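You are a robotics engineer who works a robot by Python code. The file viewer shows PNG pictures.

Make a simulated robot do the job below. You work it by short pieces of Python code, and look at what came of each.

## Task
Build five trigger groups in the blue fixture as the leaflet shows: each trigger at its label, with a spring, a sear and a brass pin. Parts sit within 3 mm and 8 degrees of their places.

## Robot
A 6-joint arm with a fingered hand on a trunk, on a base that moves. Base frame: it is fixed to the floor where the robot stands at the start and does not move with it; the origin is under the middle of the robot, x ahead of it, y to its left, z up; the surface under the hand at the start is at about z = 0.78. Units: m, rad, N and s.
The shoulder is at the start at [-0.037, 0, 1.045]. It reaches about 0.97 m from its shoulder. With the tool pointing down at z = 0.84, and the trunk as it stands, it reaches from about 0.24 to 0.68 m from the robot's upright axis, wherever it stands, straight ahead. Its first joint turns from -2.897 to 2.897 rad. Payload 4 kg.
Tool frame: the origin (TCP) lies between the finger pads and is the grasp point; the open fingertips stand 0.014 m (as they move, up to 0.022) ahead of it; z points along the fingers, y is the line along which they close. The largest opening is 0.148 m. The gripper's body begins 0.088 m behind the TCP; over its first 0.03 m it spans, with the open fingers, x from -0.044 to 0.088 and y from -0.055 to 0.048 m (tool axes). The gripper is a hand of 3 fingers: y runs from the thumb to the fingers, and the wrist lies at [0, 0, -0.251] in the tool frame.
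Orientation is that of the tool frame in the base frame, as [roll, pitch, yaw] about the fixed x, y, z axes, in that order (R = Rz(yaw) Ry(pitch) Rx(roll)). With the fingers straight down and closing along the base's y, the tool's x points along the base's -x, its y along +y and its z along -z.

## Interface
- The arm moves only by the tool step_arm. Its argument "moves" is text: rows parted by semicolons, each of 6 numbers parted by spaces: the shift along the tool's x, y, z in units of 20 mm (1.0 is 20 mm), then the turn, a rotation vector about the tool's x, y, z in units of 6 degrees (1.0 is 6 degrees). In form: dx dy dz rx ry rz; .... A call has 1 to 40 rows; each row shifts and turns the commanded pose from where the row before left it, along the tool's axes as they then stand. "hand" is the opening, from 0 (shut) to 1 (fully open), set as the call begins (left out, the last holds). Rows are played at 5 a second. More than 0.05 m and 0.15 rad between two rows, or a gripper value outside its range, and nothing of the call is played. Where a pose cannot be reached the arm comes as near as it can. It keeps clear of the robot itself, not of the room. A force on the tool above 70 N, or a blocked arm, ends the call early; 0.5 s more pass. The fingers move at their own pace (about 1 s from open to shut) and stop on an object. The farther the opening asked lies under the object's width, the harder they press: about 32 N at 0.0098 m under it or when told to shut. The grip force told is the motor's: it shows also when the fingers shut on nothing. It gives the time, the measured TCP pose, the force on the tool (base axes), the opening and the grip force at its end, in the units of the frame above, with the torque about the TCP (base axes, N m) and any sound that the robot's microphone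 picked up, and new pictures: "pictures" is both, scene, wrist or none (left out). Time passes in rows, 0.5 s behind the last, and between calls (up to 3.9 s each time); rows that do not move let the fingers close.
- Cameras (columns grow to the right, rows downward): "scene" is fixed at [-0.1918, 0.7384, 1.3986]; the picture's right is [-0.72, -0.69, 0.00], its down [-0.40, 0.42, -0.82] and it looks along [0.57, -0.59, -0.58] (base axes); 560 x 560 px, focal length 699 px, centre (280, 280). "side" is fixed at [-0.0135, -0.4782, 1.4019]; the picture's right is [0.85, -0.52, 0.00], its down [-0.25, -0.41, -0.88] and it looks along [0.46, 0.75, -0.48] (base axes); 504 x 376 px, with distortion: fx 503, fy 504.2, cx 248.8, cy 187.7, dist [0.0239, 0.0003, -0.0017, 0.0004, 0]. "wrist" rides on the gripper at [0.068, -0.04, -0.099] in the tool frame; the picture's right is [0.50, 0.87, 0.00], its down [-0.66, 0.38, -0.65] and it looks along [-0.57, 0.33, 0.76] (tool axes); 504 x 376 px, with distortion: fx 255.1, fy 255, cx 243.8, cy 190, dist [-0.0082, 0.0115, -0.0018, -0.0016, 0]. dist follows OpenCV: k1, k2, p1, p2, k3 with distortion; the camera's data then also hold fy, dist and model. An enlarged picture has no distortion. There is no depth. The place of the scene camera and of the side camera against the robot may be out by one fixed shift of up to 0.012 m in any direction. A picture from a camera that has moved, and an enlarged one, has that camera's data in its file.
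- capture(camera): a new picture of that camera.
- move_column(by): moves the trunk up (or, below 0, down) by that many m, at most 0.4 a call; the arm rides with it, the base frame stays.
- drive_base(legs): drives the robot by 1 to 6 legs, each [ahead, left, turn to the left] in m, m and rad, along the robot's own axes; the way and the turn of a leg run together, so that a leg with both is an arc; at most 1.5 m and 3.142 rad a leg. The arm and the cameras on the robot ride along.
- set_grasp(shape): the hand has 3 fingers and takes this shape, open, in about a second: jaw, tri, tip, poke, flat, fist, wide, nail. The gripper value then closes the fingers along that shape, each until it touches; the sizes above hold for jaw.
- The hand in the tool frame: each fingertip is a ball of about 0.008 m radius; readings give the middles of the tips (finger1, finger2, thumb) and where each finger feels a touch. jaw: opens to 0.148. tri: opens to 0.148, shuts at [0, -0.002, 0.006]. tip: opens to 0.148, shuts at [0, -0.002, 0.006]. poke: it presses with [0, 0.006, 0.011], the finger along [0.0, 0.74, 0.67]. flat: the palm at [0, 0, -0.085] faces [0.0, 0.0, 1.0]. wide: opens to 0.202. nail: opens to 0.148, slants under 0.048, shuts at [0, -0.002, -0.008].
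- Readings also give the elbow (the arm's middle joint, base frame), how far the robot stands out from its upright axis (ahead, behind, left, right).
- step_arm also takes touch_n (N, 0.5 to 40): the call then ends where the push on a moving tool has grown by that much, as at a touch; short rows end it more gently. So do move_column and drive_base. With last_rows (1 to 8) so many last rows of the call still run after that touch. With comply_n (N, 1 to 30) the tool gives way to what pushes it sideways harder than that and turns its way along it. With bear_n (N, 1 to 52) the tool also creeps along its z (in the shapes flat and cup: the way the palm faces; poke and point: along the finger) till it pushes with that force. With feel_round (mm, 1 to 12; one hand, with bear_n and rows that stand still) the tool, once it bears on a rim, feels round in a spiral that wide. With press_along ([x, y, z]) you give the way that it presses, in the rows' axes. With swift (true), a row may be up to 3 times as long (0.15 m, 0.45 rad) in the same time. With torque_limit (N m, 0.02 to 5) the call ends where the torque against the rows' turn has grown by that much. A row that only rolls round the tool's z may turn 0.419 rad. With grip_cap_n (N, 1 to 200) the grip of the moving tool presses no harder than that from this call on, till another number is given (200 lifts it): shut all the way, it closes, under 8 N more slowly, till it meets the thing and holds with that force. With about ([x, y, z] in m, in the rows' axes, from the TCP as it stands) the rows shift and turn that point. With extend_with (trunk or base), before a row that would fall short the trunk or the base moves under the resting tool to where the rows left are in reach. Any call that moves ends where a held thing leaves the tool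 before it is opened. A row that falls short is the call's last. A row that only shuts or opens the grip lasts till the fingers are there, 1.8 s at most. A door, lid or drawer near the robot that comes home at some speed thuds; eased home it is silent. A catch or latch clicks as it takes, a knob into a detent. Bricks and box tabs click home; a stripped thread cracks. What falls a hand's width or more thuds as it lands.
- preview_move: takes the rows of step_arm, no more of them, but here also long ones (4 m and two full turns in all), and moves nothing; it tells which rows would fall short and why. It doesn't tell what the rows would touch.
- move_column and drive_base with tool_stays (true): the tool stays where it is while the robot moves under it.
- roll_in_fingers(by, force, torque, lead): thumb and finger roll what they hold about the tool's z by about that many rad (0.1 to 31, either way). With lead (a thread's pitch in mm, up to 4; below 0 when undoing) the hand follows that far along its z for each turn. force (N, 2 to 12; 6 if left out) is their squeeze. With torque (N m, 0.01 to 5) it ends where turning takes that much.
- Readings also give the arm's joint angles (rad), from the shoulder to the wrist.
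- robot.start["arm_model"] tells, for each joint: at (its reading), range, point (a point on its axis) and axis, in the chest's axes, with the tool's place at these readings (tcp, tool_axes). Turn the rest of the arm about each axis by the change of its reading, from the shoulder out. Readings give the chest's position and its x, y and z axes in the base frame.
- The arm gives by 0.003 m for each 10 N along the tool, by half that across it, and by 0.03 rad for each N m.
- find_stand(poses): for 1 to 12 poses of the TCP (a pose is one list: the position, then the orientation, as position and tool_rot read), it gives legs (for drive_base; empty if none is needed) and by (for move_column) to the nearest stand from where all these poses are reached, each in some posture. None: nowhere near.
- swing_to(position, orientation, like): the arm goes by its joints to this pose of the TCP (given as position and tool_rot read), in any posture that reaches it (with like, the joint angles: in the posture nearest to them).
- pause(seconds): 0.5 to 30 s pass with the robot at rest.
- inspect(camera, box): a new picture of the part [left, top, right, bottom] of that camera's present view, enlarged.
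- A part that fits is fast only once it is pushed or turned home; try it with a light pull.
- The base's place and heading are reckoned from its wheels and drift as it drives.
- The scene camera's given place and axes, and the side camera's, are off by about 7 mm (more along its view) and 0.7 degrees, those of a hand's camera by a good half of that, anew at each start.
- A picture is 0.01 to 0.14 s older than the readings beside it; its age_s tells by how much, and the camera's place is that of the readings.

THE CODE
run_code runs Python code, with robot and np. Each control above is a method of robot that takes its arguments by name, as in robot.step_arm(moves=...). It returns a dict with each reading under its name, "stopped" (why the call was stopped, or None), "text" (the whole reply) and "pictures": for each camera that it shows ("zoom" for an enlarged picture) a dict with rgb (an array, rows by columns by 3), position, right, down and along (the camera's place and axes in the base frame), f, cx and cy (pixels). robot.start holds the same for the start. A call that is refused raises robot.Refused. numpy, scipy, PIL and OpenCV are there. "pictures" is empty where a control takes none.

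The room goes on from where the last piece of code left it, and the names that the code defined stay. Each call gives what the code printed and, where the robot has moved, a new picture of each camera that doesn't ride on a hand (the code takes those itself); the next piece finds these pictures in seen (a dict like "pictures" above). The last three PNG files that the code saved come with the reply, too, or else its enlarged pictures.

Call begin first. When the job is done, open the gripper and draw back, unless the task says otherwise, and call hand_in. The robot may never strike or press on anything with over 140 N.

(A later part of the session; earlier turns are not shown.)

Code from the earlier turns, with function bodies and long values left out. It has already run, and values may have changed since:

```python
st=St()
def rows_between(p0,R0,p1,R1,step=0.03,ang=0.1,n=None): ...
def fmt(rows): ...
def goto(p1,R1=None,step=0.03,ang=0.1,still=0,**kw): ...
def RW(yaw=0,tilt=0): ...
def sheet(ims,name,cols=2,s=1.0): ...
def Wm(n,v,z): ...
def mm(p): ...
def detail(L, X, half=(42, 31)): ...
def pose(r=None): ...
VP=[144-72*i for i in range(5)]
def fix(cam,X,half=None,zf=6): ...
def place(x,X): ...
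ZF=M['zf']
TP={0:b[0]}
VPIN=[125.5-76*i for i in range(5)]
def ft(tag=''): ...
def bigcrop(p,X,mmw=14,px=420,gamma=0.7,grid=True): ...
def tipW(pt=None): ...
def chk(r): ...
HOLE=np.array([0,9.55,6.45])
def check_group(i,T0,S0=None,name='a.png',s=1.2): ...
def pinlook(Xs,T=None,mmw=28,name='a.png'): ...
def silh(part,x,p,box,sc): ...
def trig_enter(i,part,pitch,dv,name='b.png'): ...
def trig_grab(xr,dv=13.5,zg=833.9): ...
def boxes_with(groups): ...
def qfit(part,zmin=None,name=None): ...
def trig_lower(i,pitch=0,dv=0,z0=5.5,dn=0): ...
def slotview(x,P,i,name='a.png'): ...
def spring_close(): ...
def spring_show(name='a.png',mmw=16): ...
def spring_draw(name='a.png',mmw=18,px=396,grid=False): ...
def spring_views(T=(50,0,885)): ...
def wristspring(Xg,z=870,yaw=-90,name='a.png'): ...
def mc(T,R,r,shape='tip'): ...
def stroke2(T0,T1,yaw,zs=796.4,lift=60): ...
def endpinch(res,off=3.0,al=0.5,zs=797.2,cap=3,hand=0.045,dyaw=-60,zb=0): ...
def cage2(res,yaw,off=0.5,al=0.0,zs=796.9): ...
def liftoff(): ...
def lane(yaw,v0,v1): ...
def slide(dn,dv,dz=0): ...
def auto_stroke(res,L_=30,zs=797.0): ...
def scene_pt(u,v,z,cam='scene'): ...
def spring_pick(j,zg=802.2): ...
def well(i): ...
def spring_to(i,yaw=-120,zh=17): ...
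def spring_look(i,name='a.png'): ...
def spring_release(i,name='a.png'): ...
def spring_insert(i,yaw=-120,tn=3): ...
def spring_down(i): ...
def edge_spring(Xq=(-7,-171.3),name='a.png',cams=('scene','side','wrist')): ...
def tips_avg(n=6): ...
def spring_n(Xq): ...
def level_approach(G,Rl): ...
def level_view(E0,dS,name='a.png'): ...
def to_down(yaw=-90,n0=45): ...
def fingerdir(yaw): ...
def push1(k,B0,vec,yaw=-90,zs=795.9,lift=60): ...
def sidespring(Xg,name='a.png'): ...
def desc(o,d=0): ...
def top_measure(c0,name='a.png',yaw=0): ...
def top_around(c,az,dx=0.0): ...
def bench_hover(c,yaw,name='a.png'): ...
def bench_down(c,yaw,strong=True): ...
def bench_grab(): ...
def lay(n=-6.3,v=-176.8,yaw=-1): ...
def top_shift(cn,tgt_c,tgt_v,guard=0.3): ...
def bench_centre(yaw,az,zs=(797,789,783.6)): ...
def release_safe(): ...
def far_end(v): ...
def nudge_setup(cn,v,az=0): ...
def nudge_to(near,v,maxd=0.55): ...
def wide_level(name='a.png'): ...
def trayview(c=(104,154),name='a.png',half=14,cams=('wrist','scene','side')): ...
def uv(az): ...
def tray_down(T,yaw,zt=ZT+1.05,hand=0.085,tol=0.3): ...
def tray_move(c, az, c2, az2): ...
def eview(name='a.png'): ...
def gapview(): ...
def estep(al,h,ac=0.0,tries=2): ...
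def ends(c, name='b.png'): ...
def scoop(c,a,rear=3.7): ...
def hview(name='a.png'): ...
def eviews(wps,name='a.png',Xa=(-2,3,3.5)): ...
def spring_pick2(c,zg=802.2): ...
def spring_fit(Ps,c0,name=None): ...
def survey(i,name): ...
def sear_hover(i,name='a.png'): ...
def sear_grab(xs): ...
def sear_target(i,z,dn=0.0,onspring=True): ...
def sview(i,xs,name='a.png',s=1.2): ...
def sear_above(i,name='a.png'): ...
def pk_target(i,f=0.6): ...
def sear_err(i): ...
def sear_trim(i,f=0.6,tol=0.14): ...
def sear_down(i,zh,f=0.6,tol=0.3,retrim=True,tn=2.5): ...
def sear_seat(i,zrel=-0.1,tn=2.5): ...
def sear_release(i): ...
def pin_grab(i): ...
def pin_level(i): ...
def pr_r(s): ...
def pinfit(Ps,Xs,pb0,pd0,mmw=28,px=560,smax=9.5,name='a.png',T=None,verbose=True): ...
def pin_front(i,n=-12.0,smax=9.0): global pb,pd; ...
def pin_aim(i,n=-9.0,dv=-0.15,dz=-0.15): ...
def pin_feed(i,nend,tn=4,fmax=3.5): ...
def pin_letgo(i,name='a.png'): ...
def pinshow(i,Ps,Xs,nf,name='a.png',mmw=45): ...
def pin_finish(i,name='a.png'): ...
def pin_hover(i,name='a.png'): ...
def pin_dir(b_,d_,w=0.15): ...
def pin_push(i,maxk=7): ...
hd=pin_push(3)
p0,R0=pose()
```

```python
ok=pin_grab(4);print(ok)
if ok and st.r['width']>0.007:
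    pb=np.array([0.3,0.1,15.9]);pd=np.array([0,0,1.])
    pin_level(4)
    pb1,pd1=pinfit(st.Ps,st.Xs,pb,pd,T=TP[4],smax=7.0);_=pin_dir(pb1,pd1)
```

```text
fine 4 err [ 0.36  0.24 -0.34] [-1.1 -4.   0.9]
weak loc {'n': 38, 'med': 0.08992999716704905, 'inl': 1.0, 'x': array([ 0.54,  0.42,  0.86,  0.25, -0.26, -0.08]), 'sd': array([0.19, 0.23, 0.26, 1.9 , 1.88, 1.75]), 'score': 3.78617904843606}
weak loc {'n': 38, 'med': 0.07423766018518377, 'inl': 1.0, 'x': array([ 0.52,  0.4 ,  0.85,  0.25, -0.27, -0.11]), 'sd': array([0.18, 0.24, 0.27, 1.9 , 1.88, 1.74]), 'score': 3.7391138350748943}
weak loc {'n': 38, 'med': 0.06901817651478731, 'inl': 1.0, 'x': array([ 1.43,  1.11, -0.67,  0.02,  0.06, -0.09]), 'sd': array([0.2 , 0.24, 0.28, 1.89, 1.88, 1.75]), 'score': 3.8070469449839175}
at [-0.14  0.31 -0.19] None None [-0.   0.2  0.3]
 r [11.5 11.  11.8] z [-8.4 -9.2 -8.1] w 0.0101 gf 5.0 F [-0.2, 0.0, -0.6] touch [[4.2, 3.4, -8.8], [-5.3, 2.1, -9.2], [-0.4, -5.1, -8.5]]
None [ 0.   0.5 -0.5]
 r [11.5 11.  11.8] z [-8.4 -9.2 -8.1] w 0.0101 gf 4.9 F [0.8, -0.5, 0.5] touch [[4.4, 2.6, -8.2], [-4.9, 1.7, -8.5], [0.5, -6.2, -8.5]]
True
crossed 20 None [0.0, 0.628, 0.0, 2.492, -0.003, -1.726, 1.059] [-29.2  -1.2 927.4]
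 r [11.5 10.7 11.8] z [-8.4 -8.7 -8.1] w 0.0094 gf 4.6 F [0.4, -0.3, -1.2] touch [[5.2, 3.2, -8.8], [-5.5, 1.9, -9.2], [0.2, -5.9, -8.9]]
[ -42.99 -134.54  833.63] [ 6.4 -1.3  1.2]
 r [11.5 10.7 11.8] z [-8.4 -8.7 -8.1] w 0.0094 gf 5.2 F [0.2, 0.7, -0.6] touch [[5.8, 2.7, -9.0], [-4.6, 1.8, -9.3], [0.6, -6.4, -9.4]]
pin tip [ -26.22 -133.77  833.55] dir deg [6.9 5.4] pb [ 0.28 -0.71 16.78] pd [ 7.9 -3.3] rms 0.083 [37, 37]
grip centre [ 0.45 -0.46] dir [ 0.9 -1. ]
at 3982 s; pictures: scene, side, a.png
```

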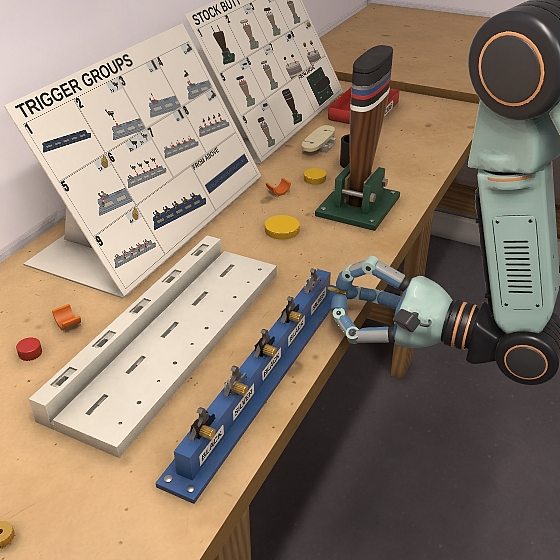

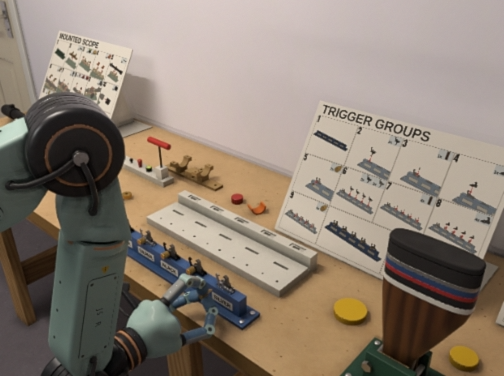

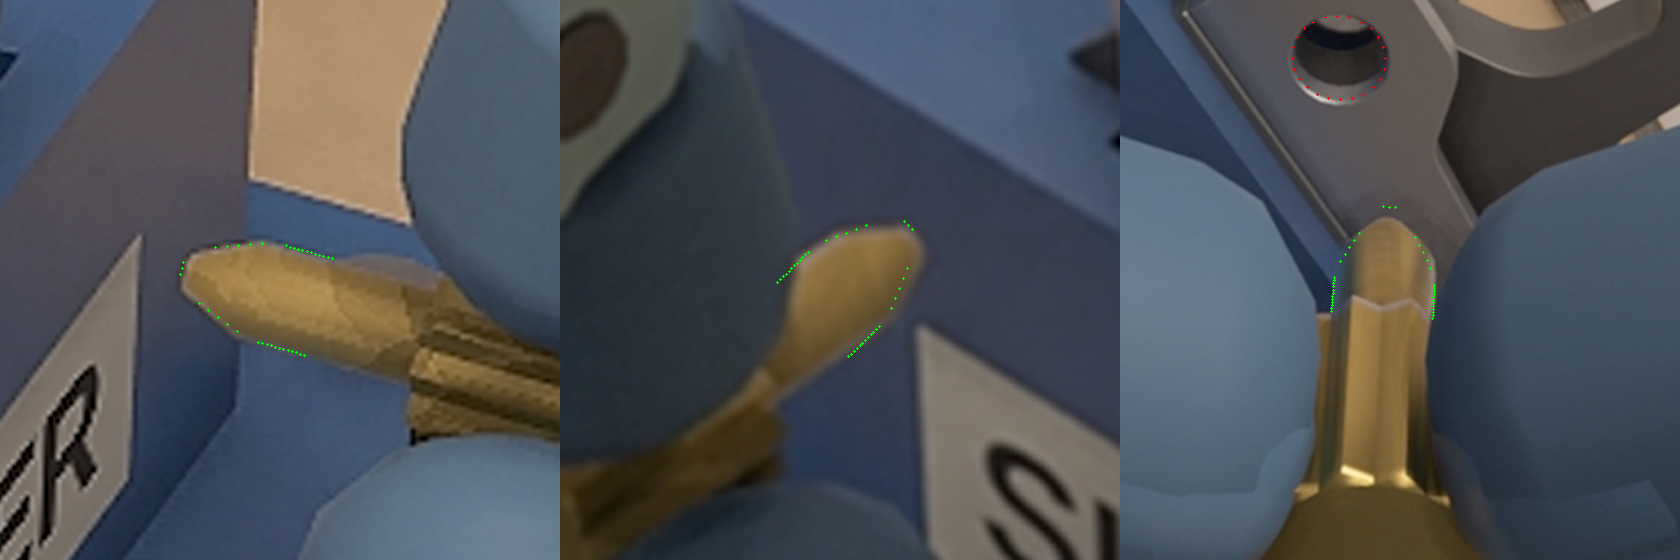

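```python
pb=np.array([0.1,-0.6,16.3]);pd=np.array([-0.01,-0.008,1.])
pb2,pd2=pin_front(4,smax=5.2);_=pin_dir(pb2,pd2,0)
```

```text
lservo err [-0.19 -0.39 -0.26] [-3.8 -1.4  1.8]
lservo err [-0.38  0.27  0.01] [-3.4 -1.   5.6]
pin tip [ -11.64 -134.69  828.57] dir deg [ 3.  -2.3] pb [-0.27 -0.96 16.27] pd [-1.1 -4.2] rms 0.13 [37, 37]
hole [   0.33 -134.62  829.07] tip-hole [-11.97  -0.07  -0.5 ]
grip centre [ 0.45 -0.46] dir [-1.6 -1.1]
at 3988 s; pictures: scene, side, a.png
```

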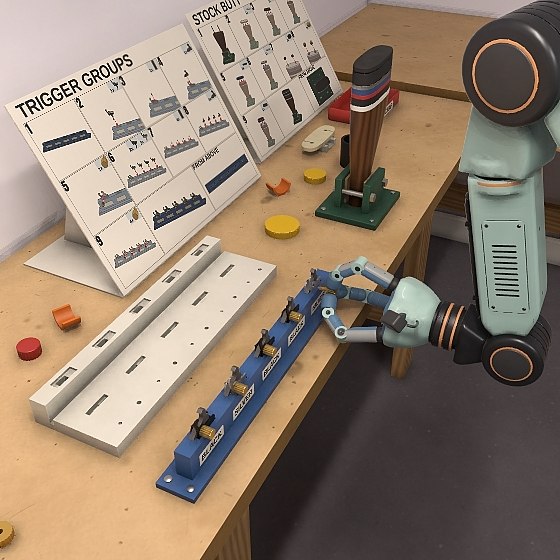

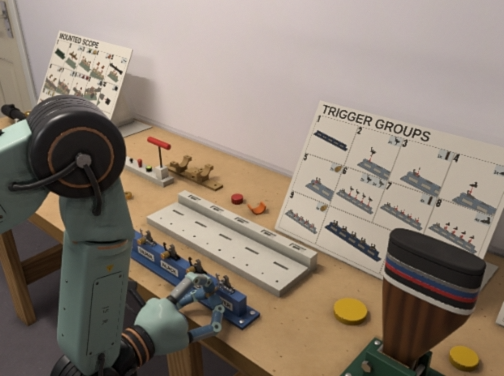

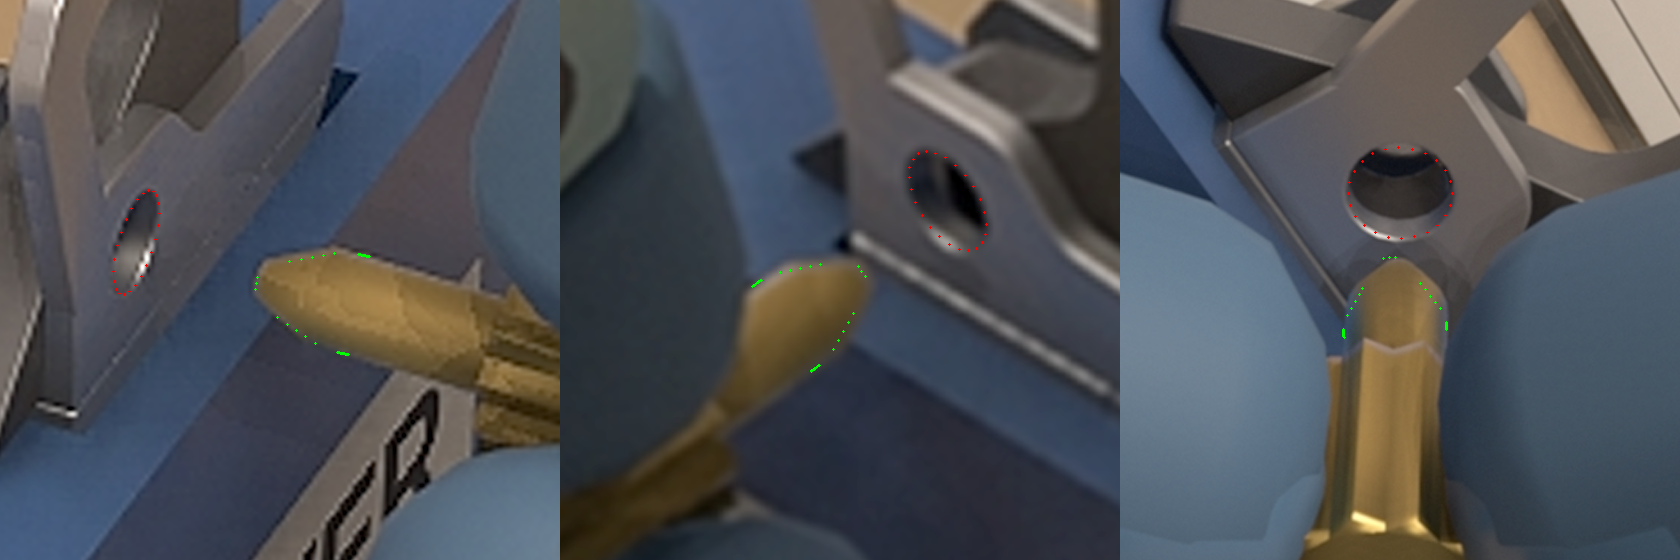

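```python
pb=np.array([-0.1,-0.75,16.25])
print((tipW(pb)-place(TP[4],HOLE)).round(2))
ok=pin_feed(4,-12.0);print(ok);ft();pinlook(place(TP[4],HOLE)+[-5,0,0],TP[4],mmw=40)
```

```text
[-11.99  -0.16  -0.25]
None tcp n -25.8 tip-hole [-9.9  -0.24 -0.15] F [-0.6  0.8 -0.8] []
None tcp n -23.4 tip-hole [-7.49 -0.3  -0.23] F [0.  0.4 0.6] []
None tcp n -21.7 tip-hole [-5.73 -0.57 -0.35] F [-0.2 -0.4 -0.7] []
None tcp n -19.4 tip-hole [-3.51  0.44  0.16] F [ 0.5 -0.3  0.7] []
None tcp n -17.4 tip-hole [-1.46 -0.41  0.23] F [-0.9  0.4 -1. ] []
None tcp n -15.6 tip-hole [ 0.35 -0.21  0.15] F [-2.9  0.3  0.6] []
None tcp n -13.3 tip-hole [ 2.61 -0.17  0.25] F [-2.2 -0.3  0. ] []
None tcp n -11.7 tip-hole [ 4.19 -0.35  0.21] F [-4.1 -0.4  0. ] []
False
 r [11.5 10.7 11.8] z [-8.4 -8.7 -8.1] w 0.0101 gf 5.4 F [-3.8, -1.6, 0.0] touch [[5.3, 2.7, -9.1], [-4.4, 2.3, -9.0], [0.3, -5.8, -9.2]]
at 3996 s; pictures: scene, side, a.png
```

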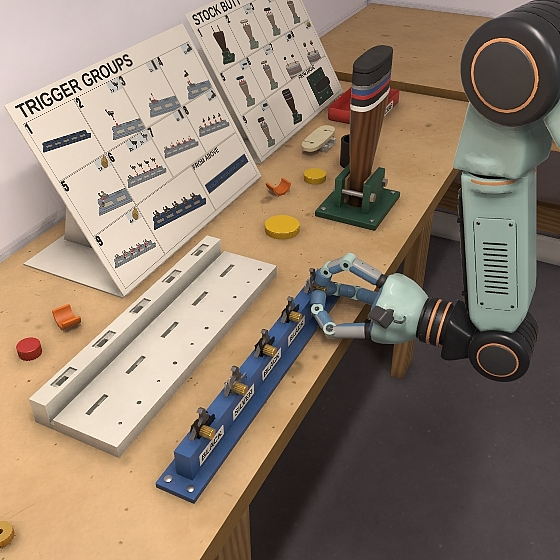

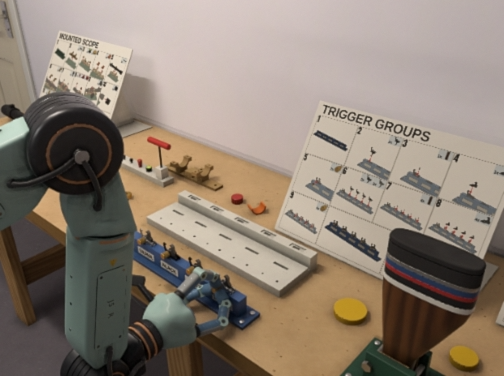

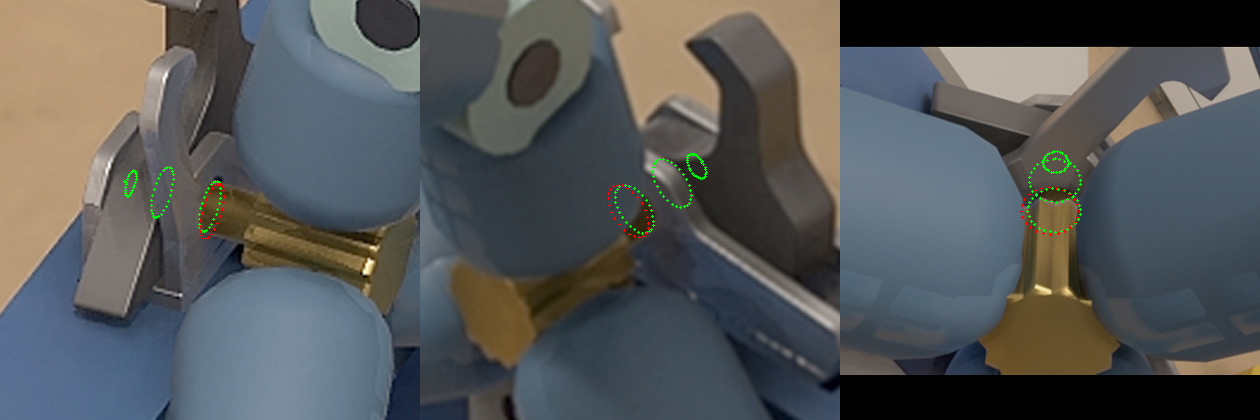

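```python
pin_letgo(4)
```

```text
r [17.1 14.9 16.3] z [-9.  -8.7 -9. ] w 0.0181 gf 0.2 F [-0.3, 0.6, 0.4] touch None
None [ -26.15 -135.03  829.49] [-0.8 -0.5 -0.6]
at 4001 s; pictures: scene, side, a.png
```

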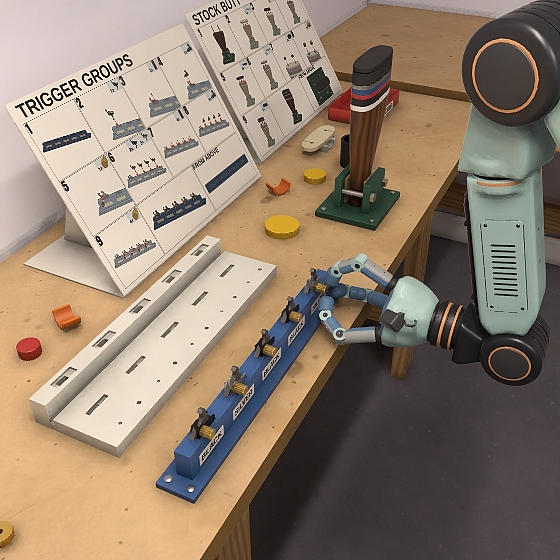

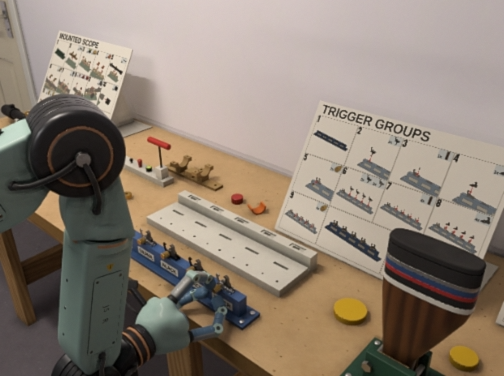

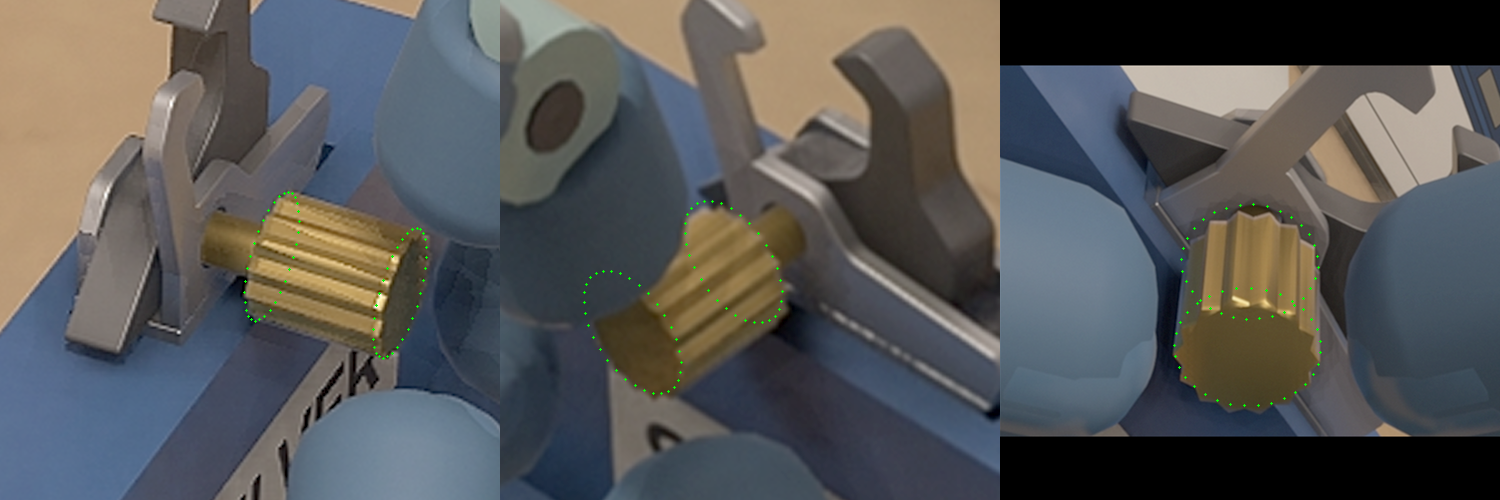

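```python
hd=pin_push(4)
if hd: pin_finish(4)
else:
    H=place(TP[4],HOLE);Xs=H+[-5,0,0];pinshow(4,[fix('scene',Xs),fix('side',Xs),detail(st.L,Xs)],Xs,-5)
```

```text
r [7.  7.4 6.4] z [-6.5 -7.1 -7.4] w 0.0 gf 5.0 F [-0.2, 0.2, 0.6] touch None
lservo err [-0.42 -0.21 -0.03] [1.3 7.2 3.4]
[ 0.6 -0.2  0.1]
None tcp [-27.92  -0.49  -0.33] F [0.3 0.1 0.3] []
None tcp [-25.87  -0.21  -0.14] F [-1.4 -0.9 -0.1] []
None tcp [-25.3   -0.2    0.17] F [-3.7  0.5  1.2] []
None tcp [-23.88   0.09  -0.24] F [-5.8 -0.5  2. ] []
None tcp [-21.47  -0.33  -0.11] F [-5.6 -0.2  2.7] []
None tcp [-19.51  -0.45  -0.16] F [-7.3 -0.3  2. ] ['heard: snap']
None [-19.11  -0.48   0.03] [-8.6 -0.2  3.1] []
None [ -40.  -135.1  828.8] [-0.6 -0.6  0.7]
at 4021 s; pictures: scene, side, a.png
```

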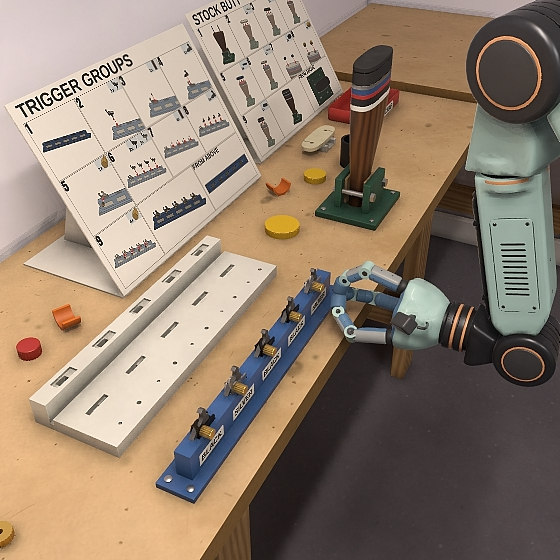

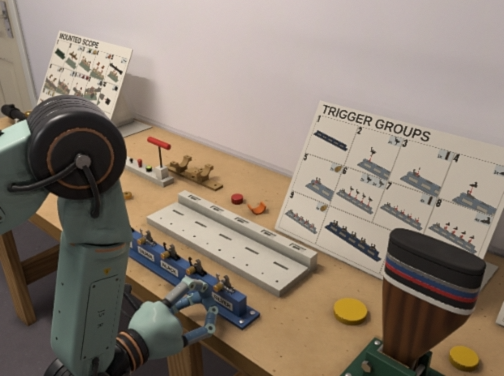

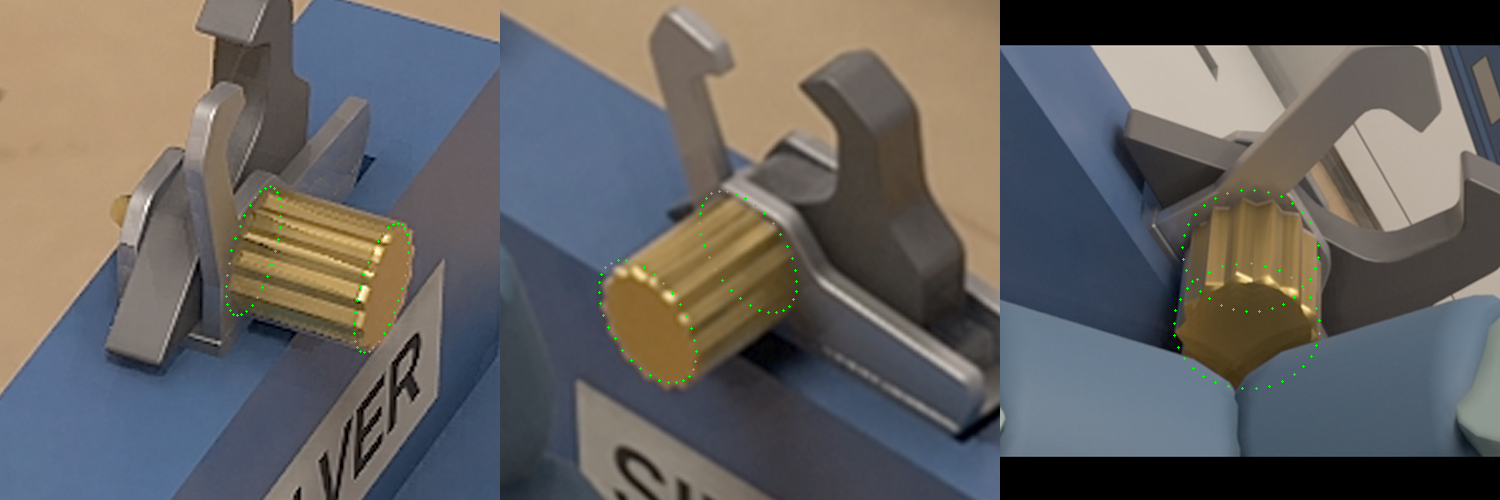

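```python
to_down(-90)
FIN={}
ims=[]
for i in range(5):
    T0=TP[i] if (isinstance(TP,dict) and i in TP) or (not isinstance(TP,dict) and TP[i] is not None) else np.array([0,VP[i],ZF,0,0,0.])
    S0=np.r_[place(T0,HOLE),T0[3:]]
    print('group',i);FIN[i]=check_group(i,T0,S0,name=None)
    ims+= [bigcrop(p,np.array([-3,VP[i]+4,ZF+9]),56,330,grid=False) for p in st.P]
sheet([ims[3*i+k] for k in range(3) for i in range(5)],'a.png',5)
```

```text
crossed 20 None [0.003, 0.541, 0.0, 1.279, 0.005, 1.141, 1.051] [ 45.1  -1.8 940.9]
group 0
trigger rel [ 0.38 -0.06  0.09 -0.42 -0.44 -0.12]
sear hole rel [ 0.29  0.13 -0.08] [-0.68 -0.79  0.03]
group 1
trigger rel [ 0.29 -0.23  0.17 -0.58 -0.01 -0.56]
sear hole rel [ 0.29  0.06 -0.17] [-0.71 -0.94  0.28]
group 2
trigger rel [ 0.19 -0.99  0.25 -0.59 -0.17 -0.7 ]
sear hole rel [ 0.28  0.13 -0.11] [-0.84 -1.06 -0.01]
group 3
trigger rel [ 0.32 -1.29  0.12 -0.44 -0.22 -0.19]
sear hole rel [ 0.35  0.14 -0.09] [-0.68 -0.52  0.38]
group 4
trigger rel [ 0.11 -0.88  0.43 -0.49  0.02 -0.55]
sear hole rel [ 0.43  0.15 -0.37] [-1.   -0.76  0.37]
at 4066 s; pictures: scene, side, a.png
```

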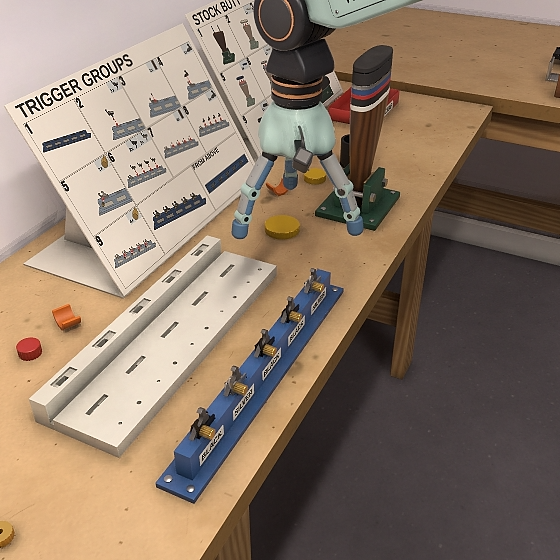

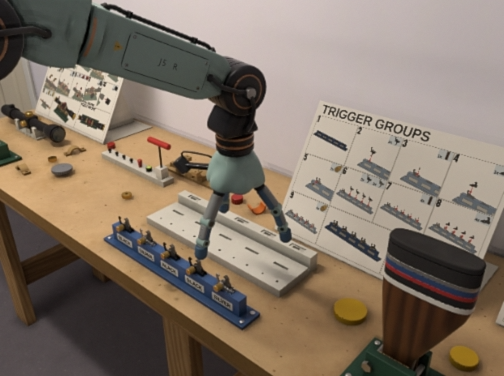

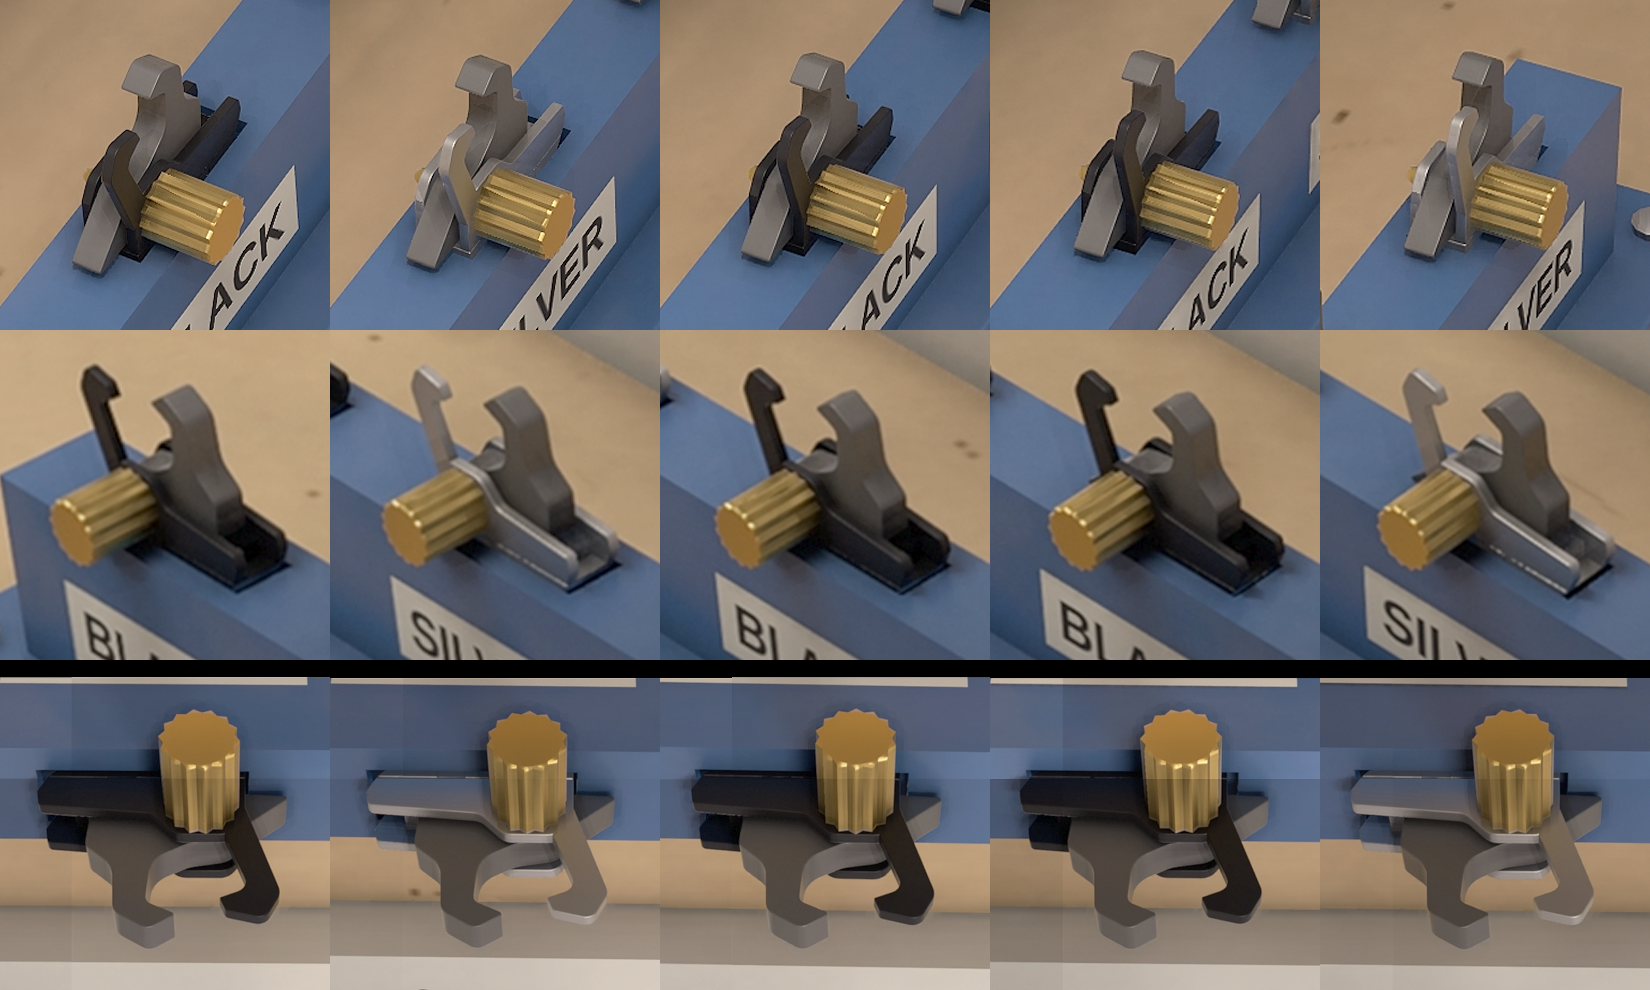

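```python
from PIL import Image
chk(goto(Wm(-40,0,990),RW(-90),step=0.02,ang=0.12,hand=1.0));chk(goto(Wm(-130,0,1010),RW(-90),step=0.02,still=2))
a=robot.capture(camera='scene')['pictures']['scene']['rgb'];b=robot.capture(camera='side')['pictures']['side']['rgb']
a0=robot.start['pictures']['scene']['rgb'];b0=robot.start['pictures']['side']['rgb']
W=np.zeros((560+376,1120,3),np.uint8);W[:560,:560]=a0;W[:560,560:]=a;W[560:,:504]=b0;W[560:,560:1064]=b
Image.fromarray(W).save('a.png')
z=robot.inspect(camera='scene',box=[135,140,265,270])['pictures']['zoom']['rgb'];z2=robot.inspect(camera='side',box=[275,165,425,277])['pictures']['zoom']['rgb']
Image.fromarray(z).resize((900,900),Image.LANCZOS).save('b.png');Image.fromarray(z2).resize((1100,820),Image.LANCZOS).save('c.png')
print(st.r['width'],mm(pose()[0]))
```

```text
0.1474 [-129.55639803   -1.98414521 1010.5743508 ]
at 4069 s; pictures: scene, side, a.png, b.png, c.png
```

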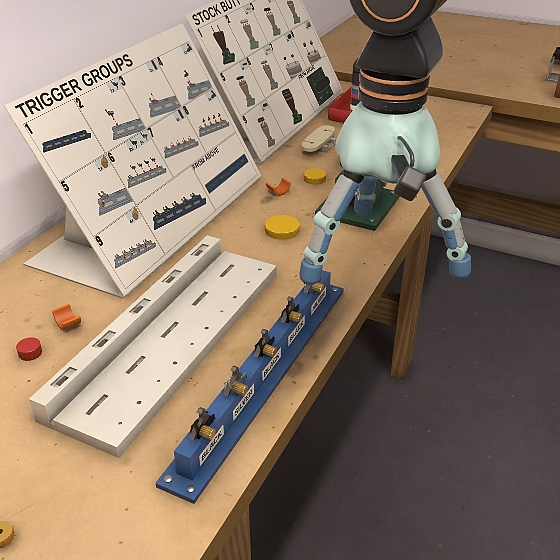

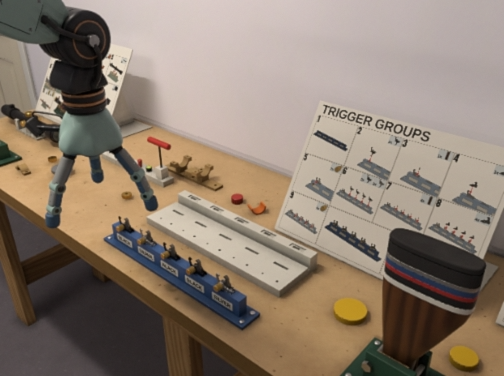

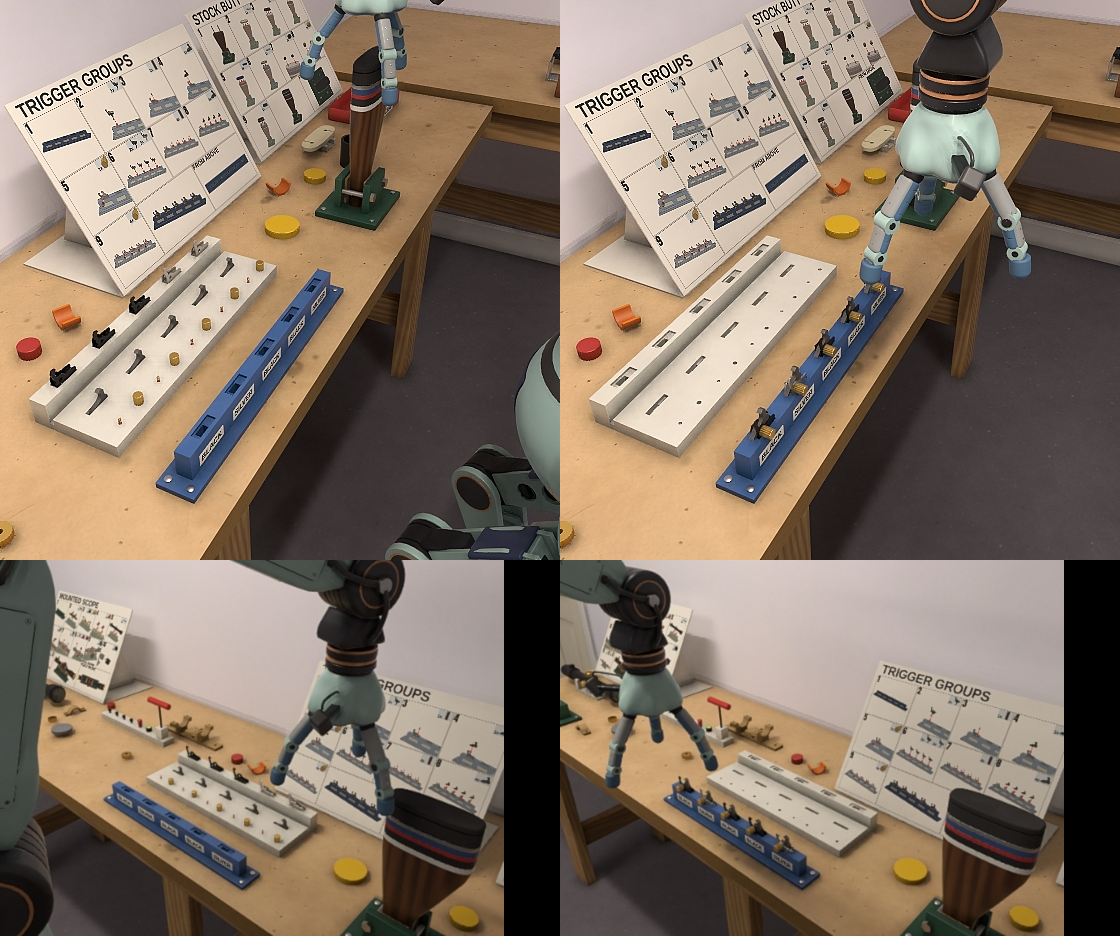

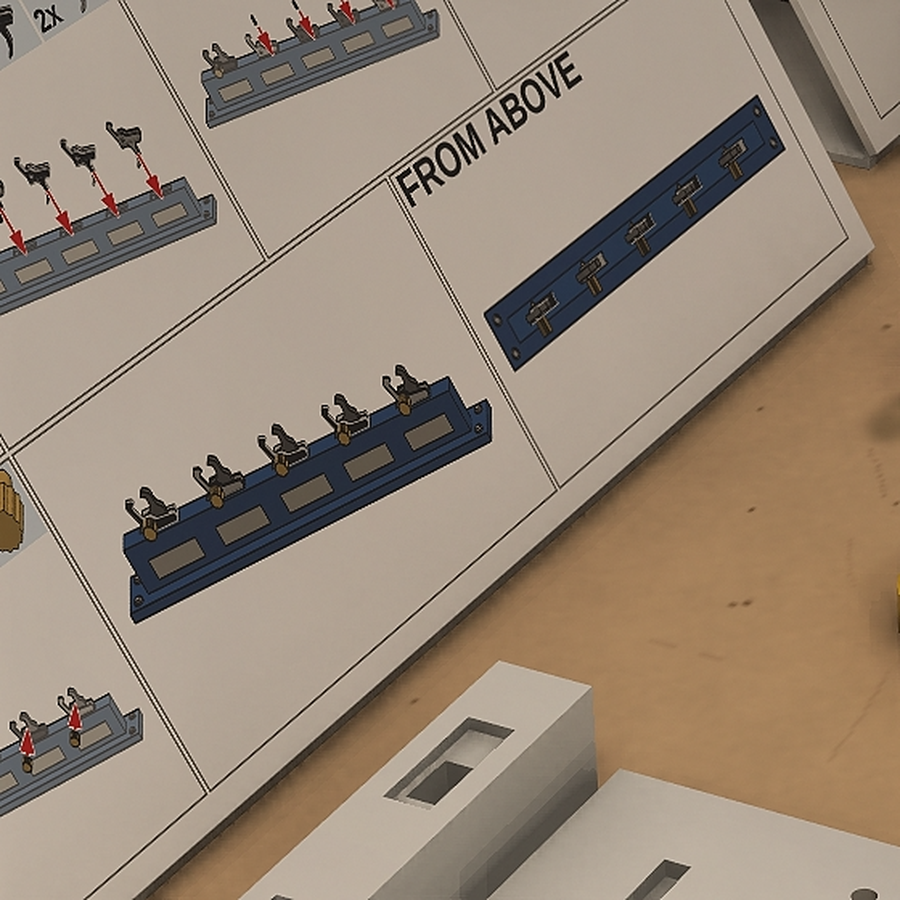

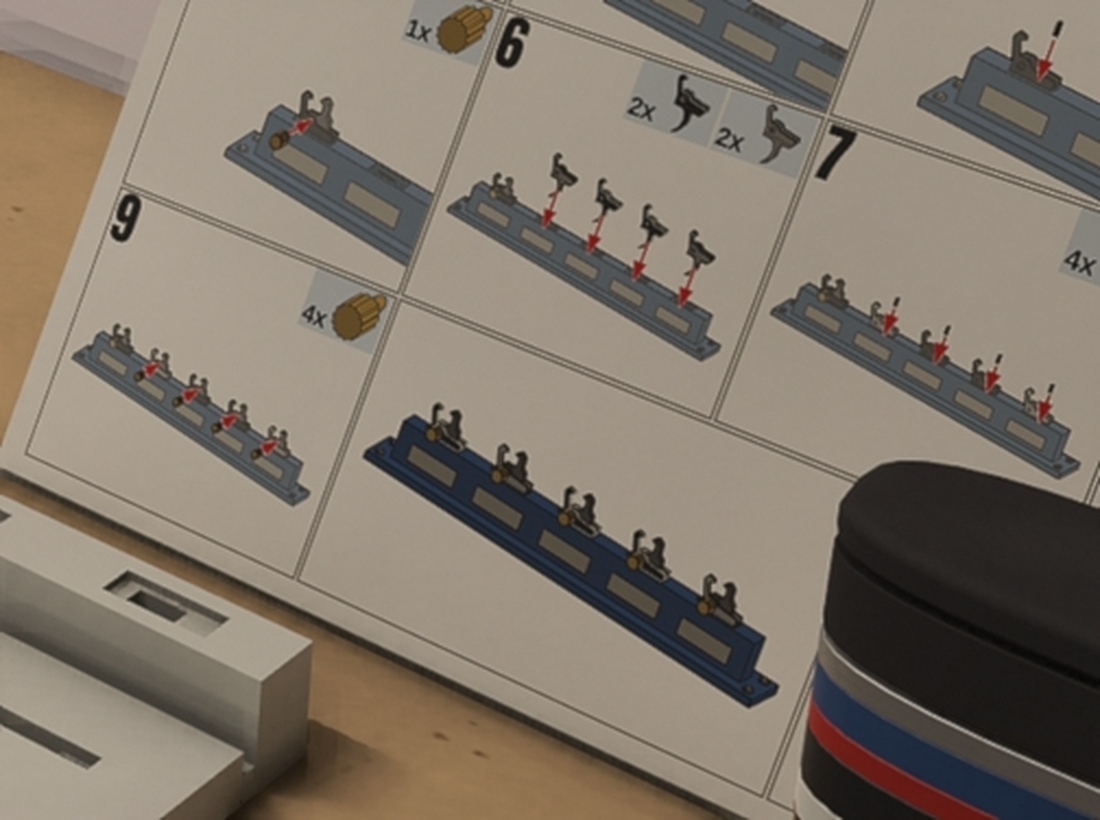

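Request:
hand_in()

```text
Handed in.
```

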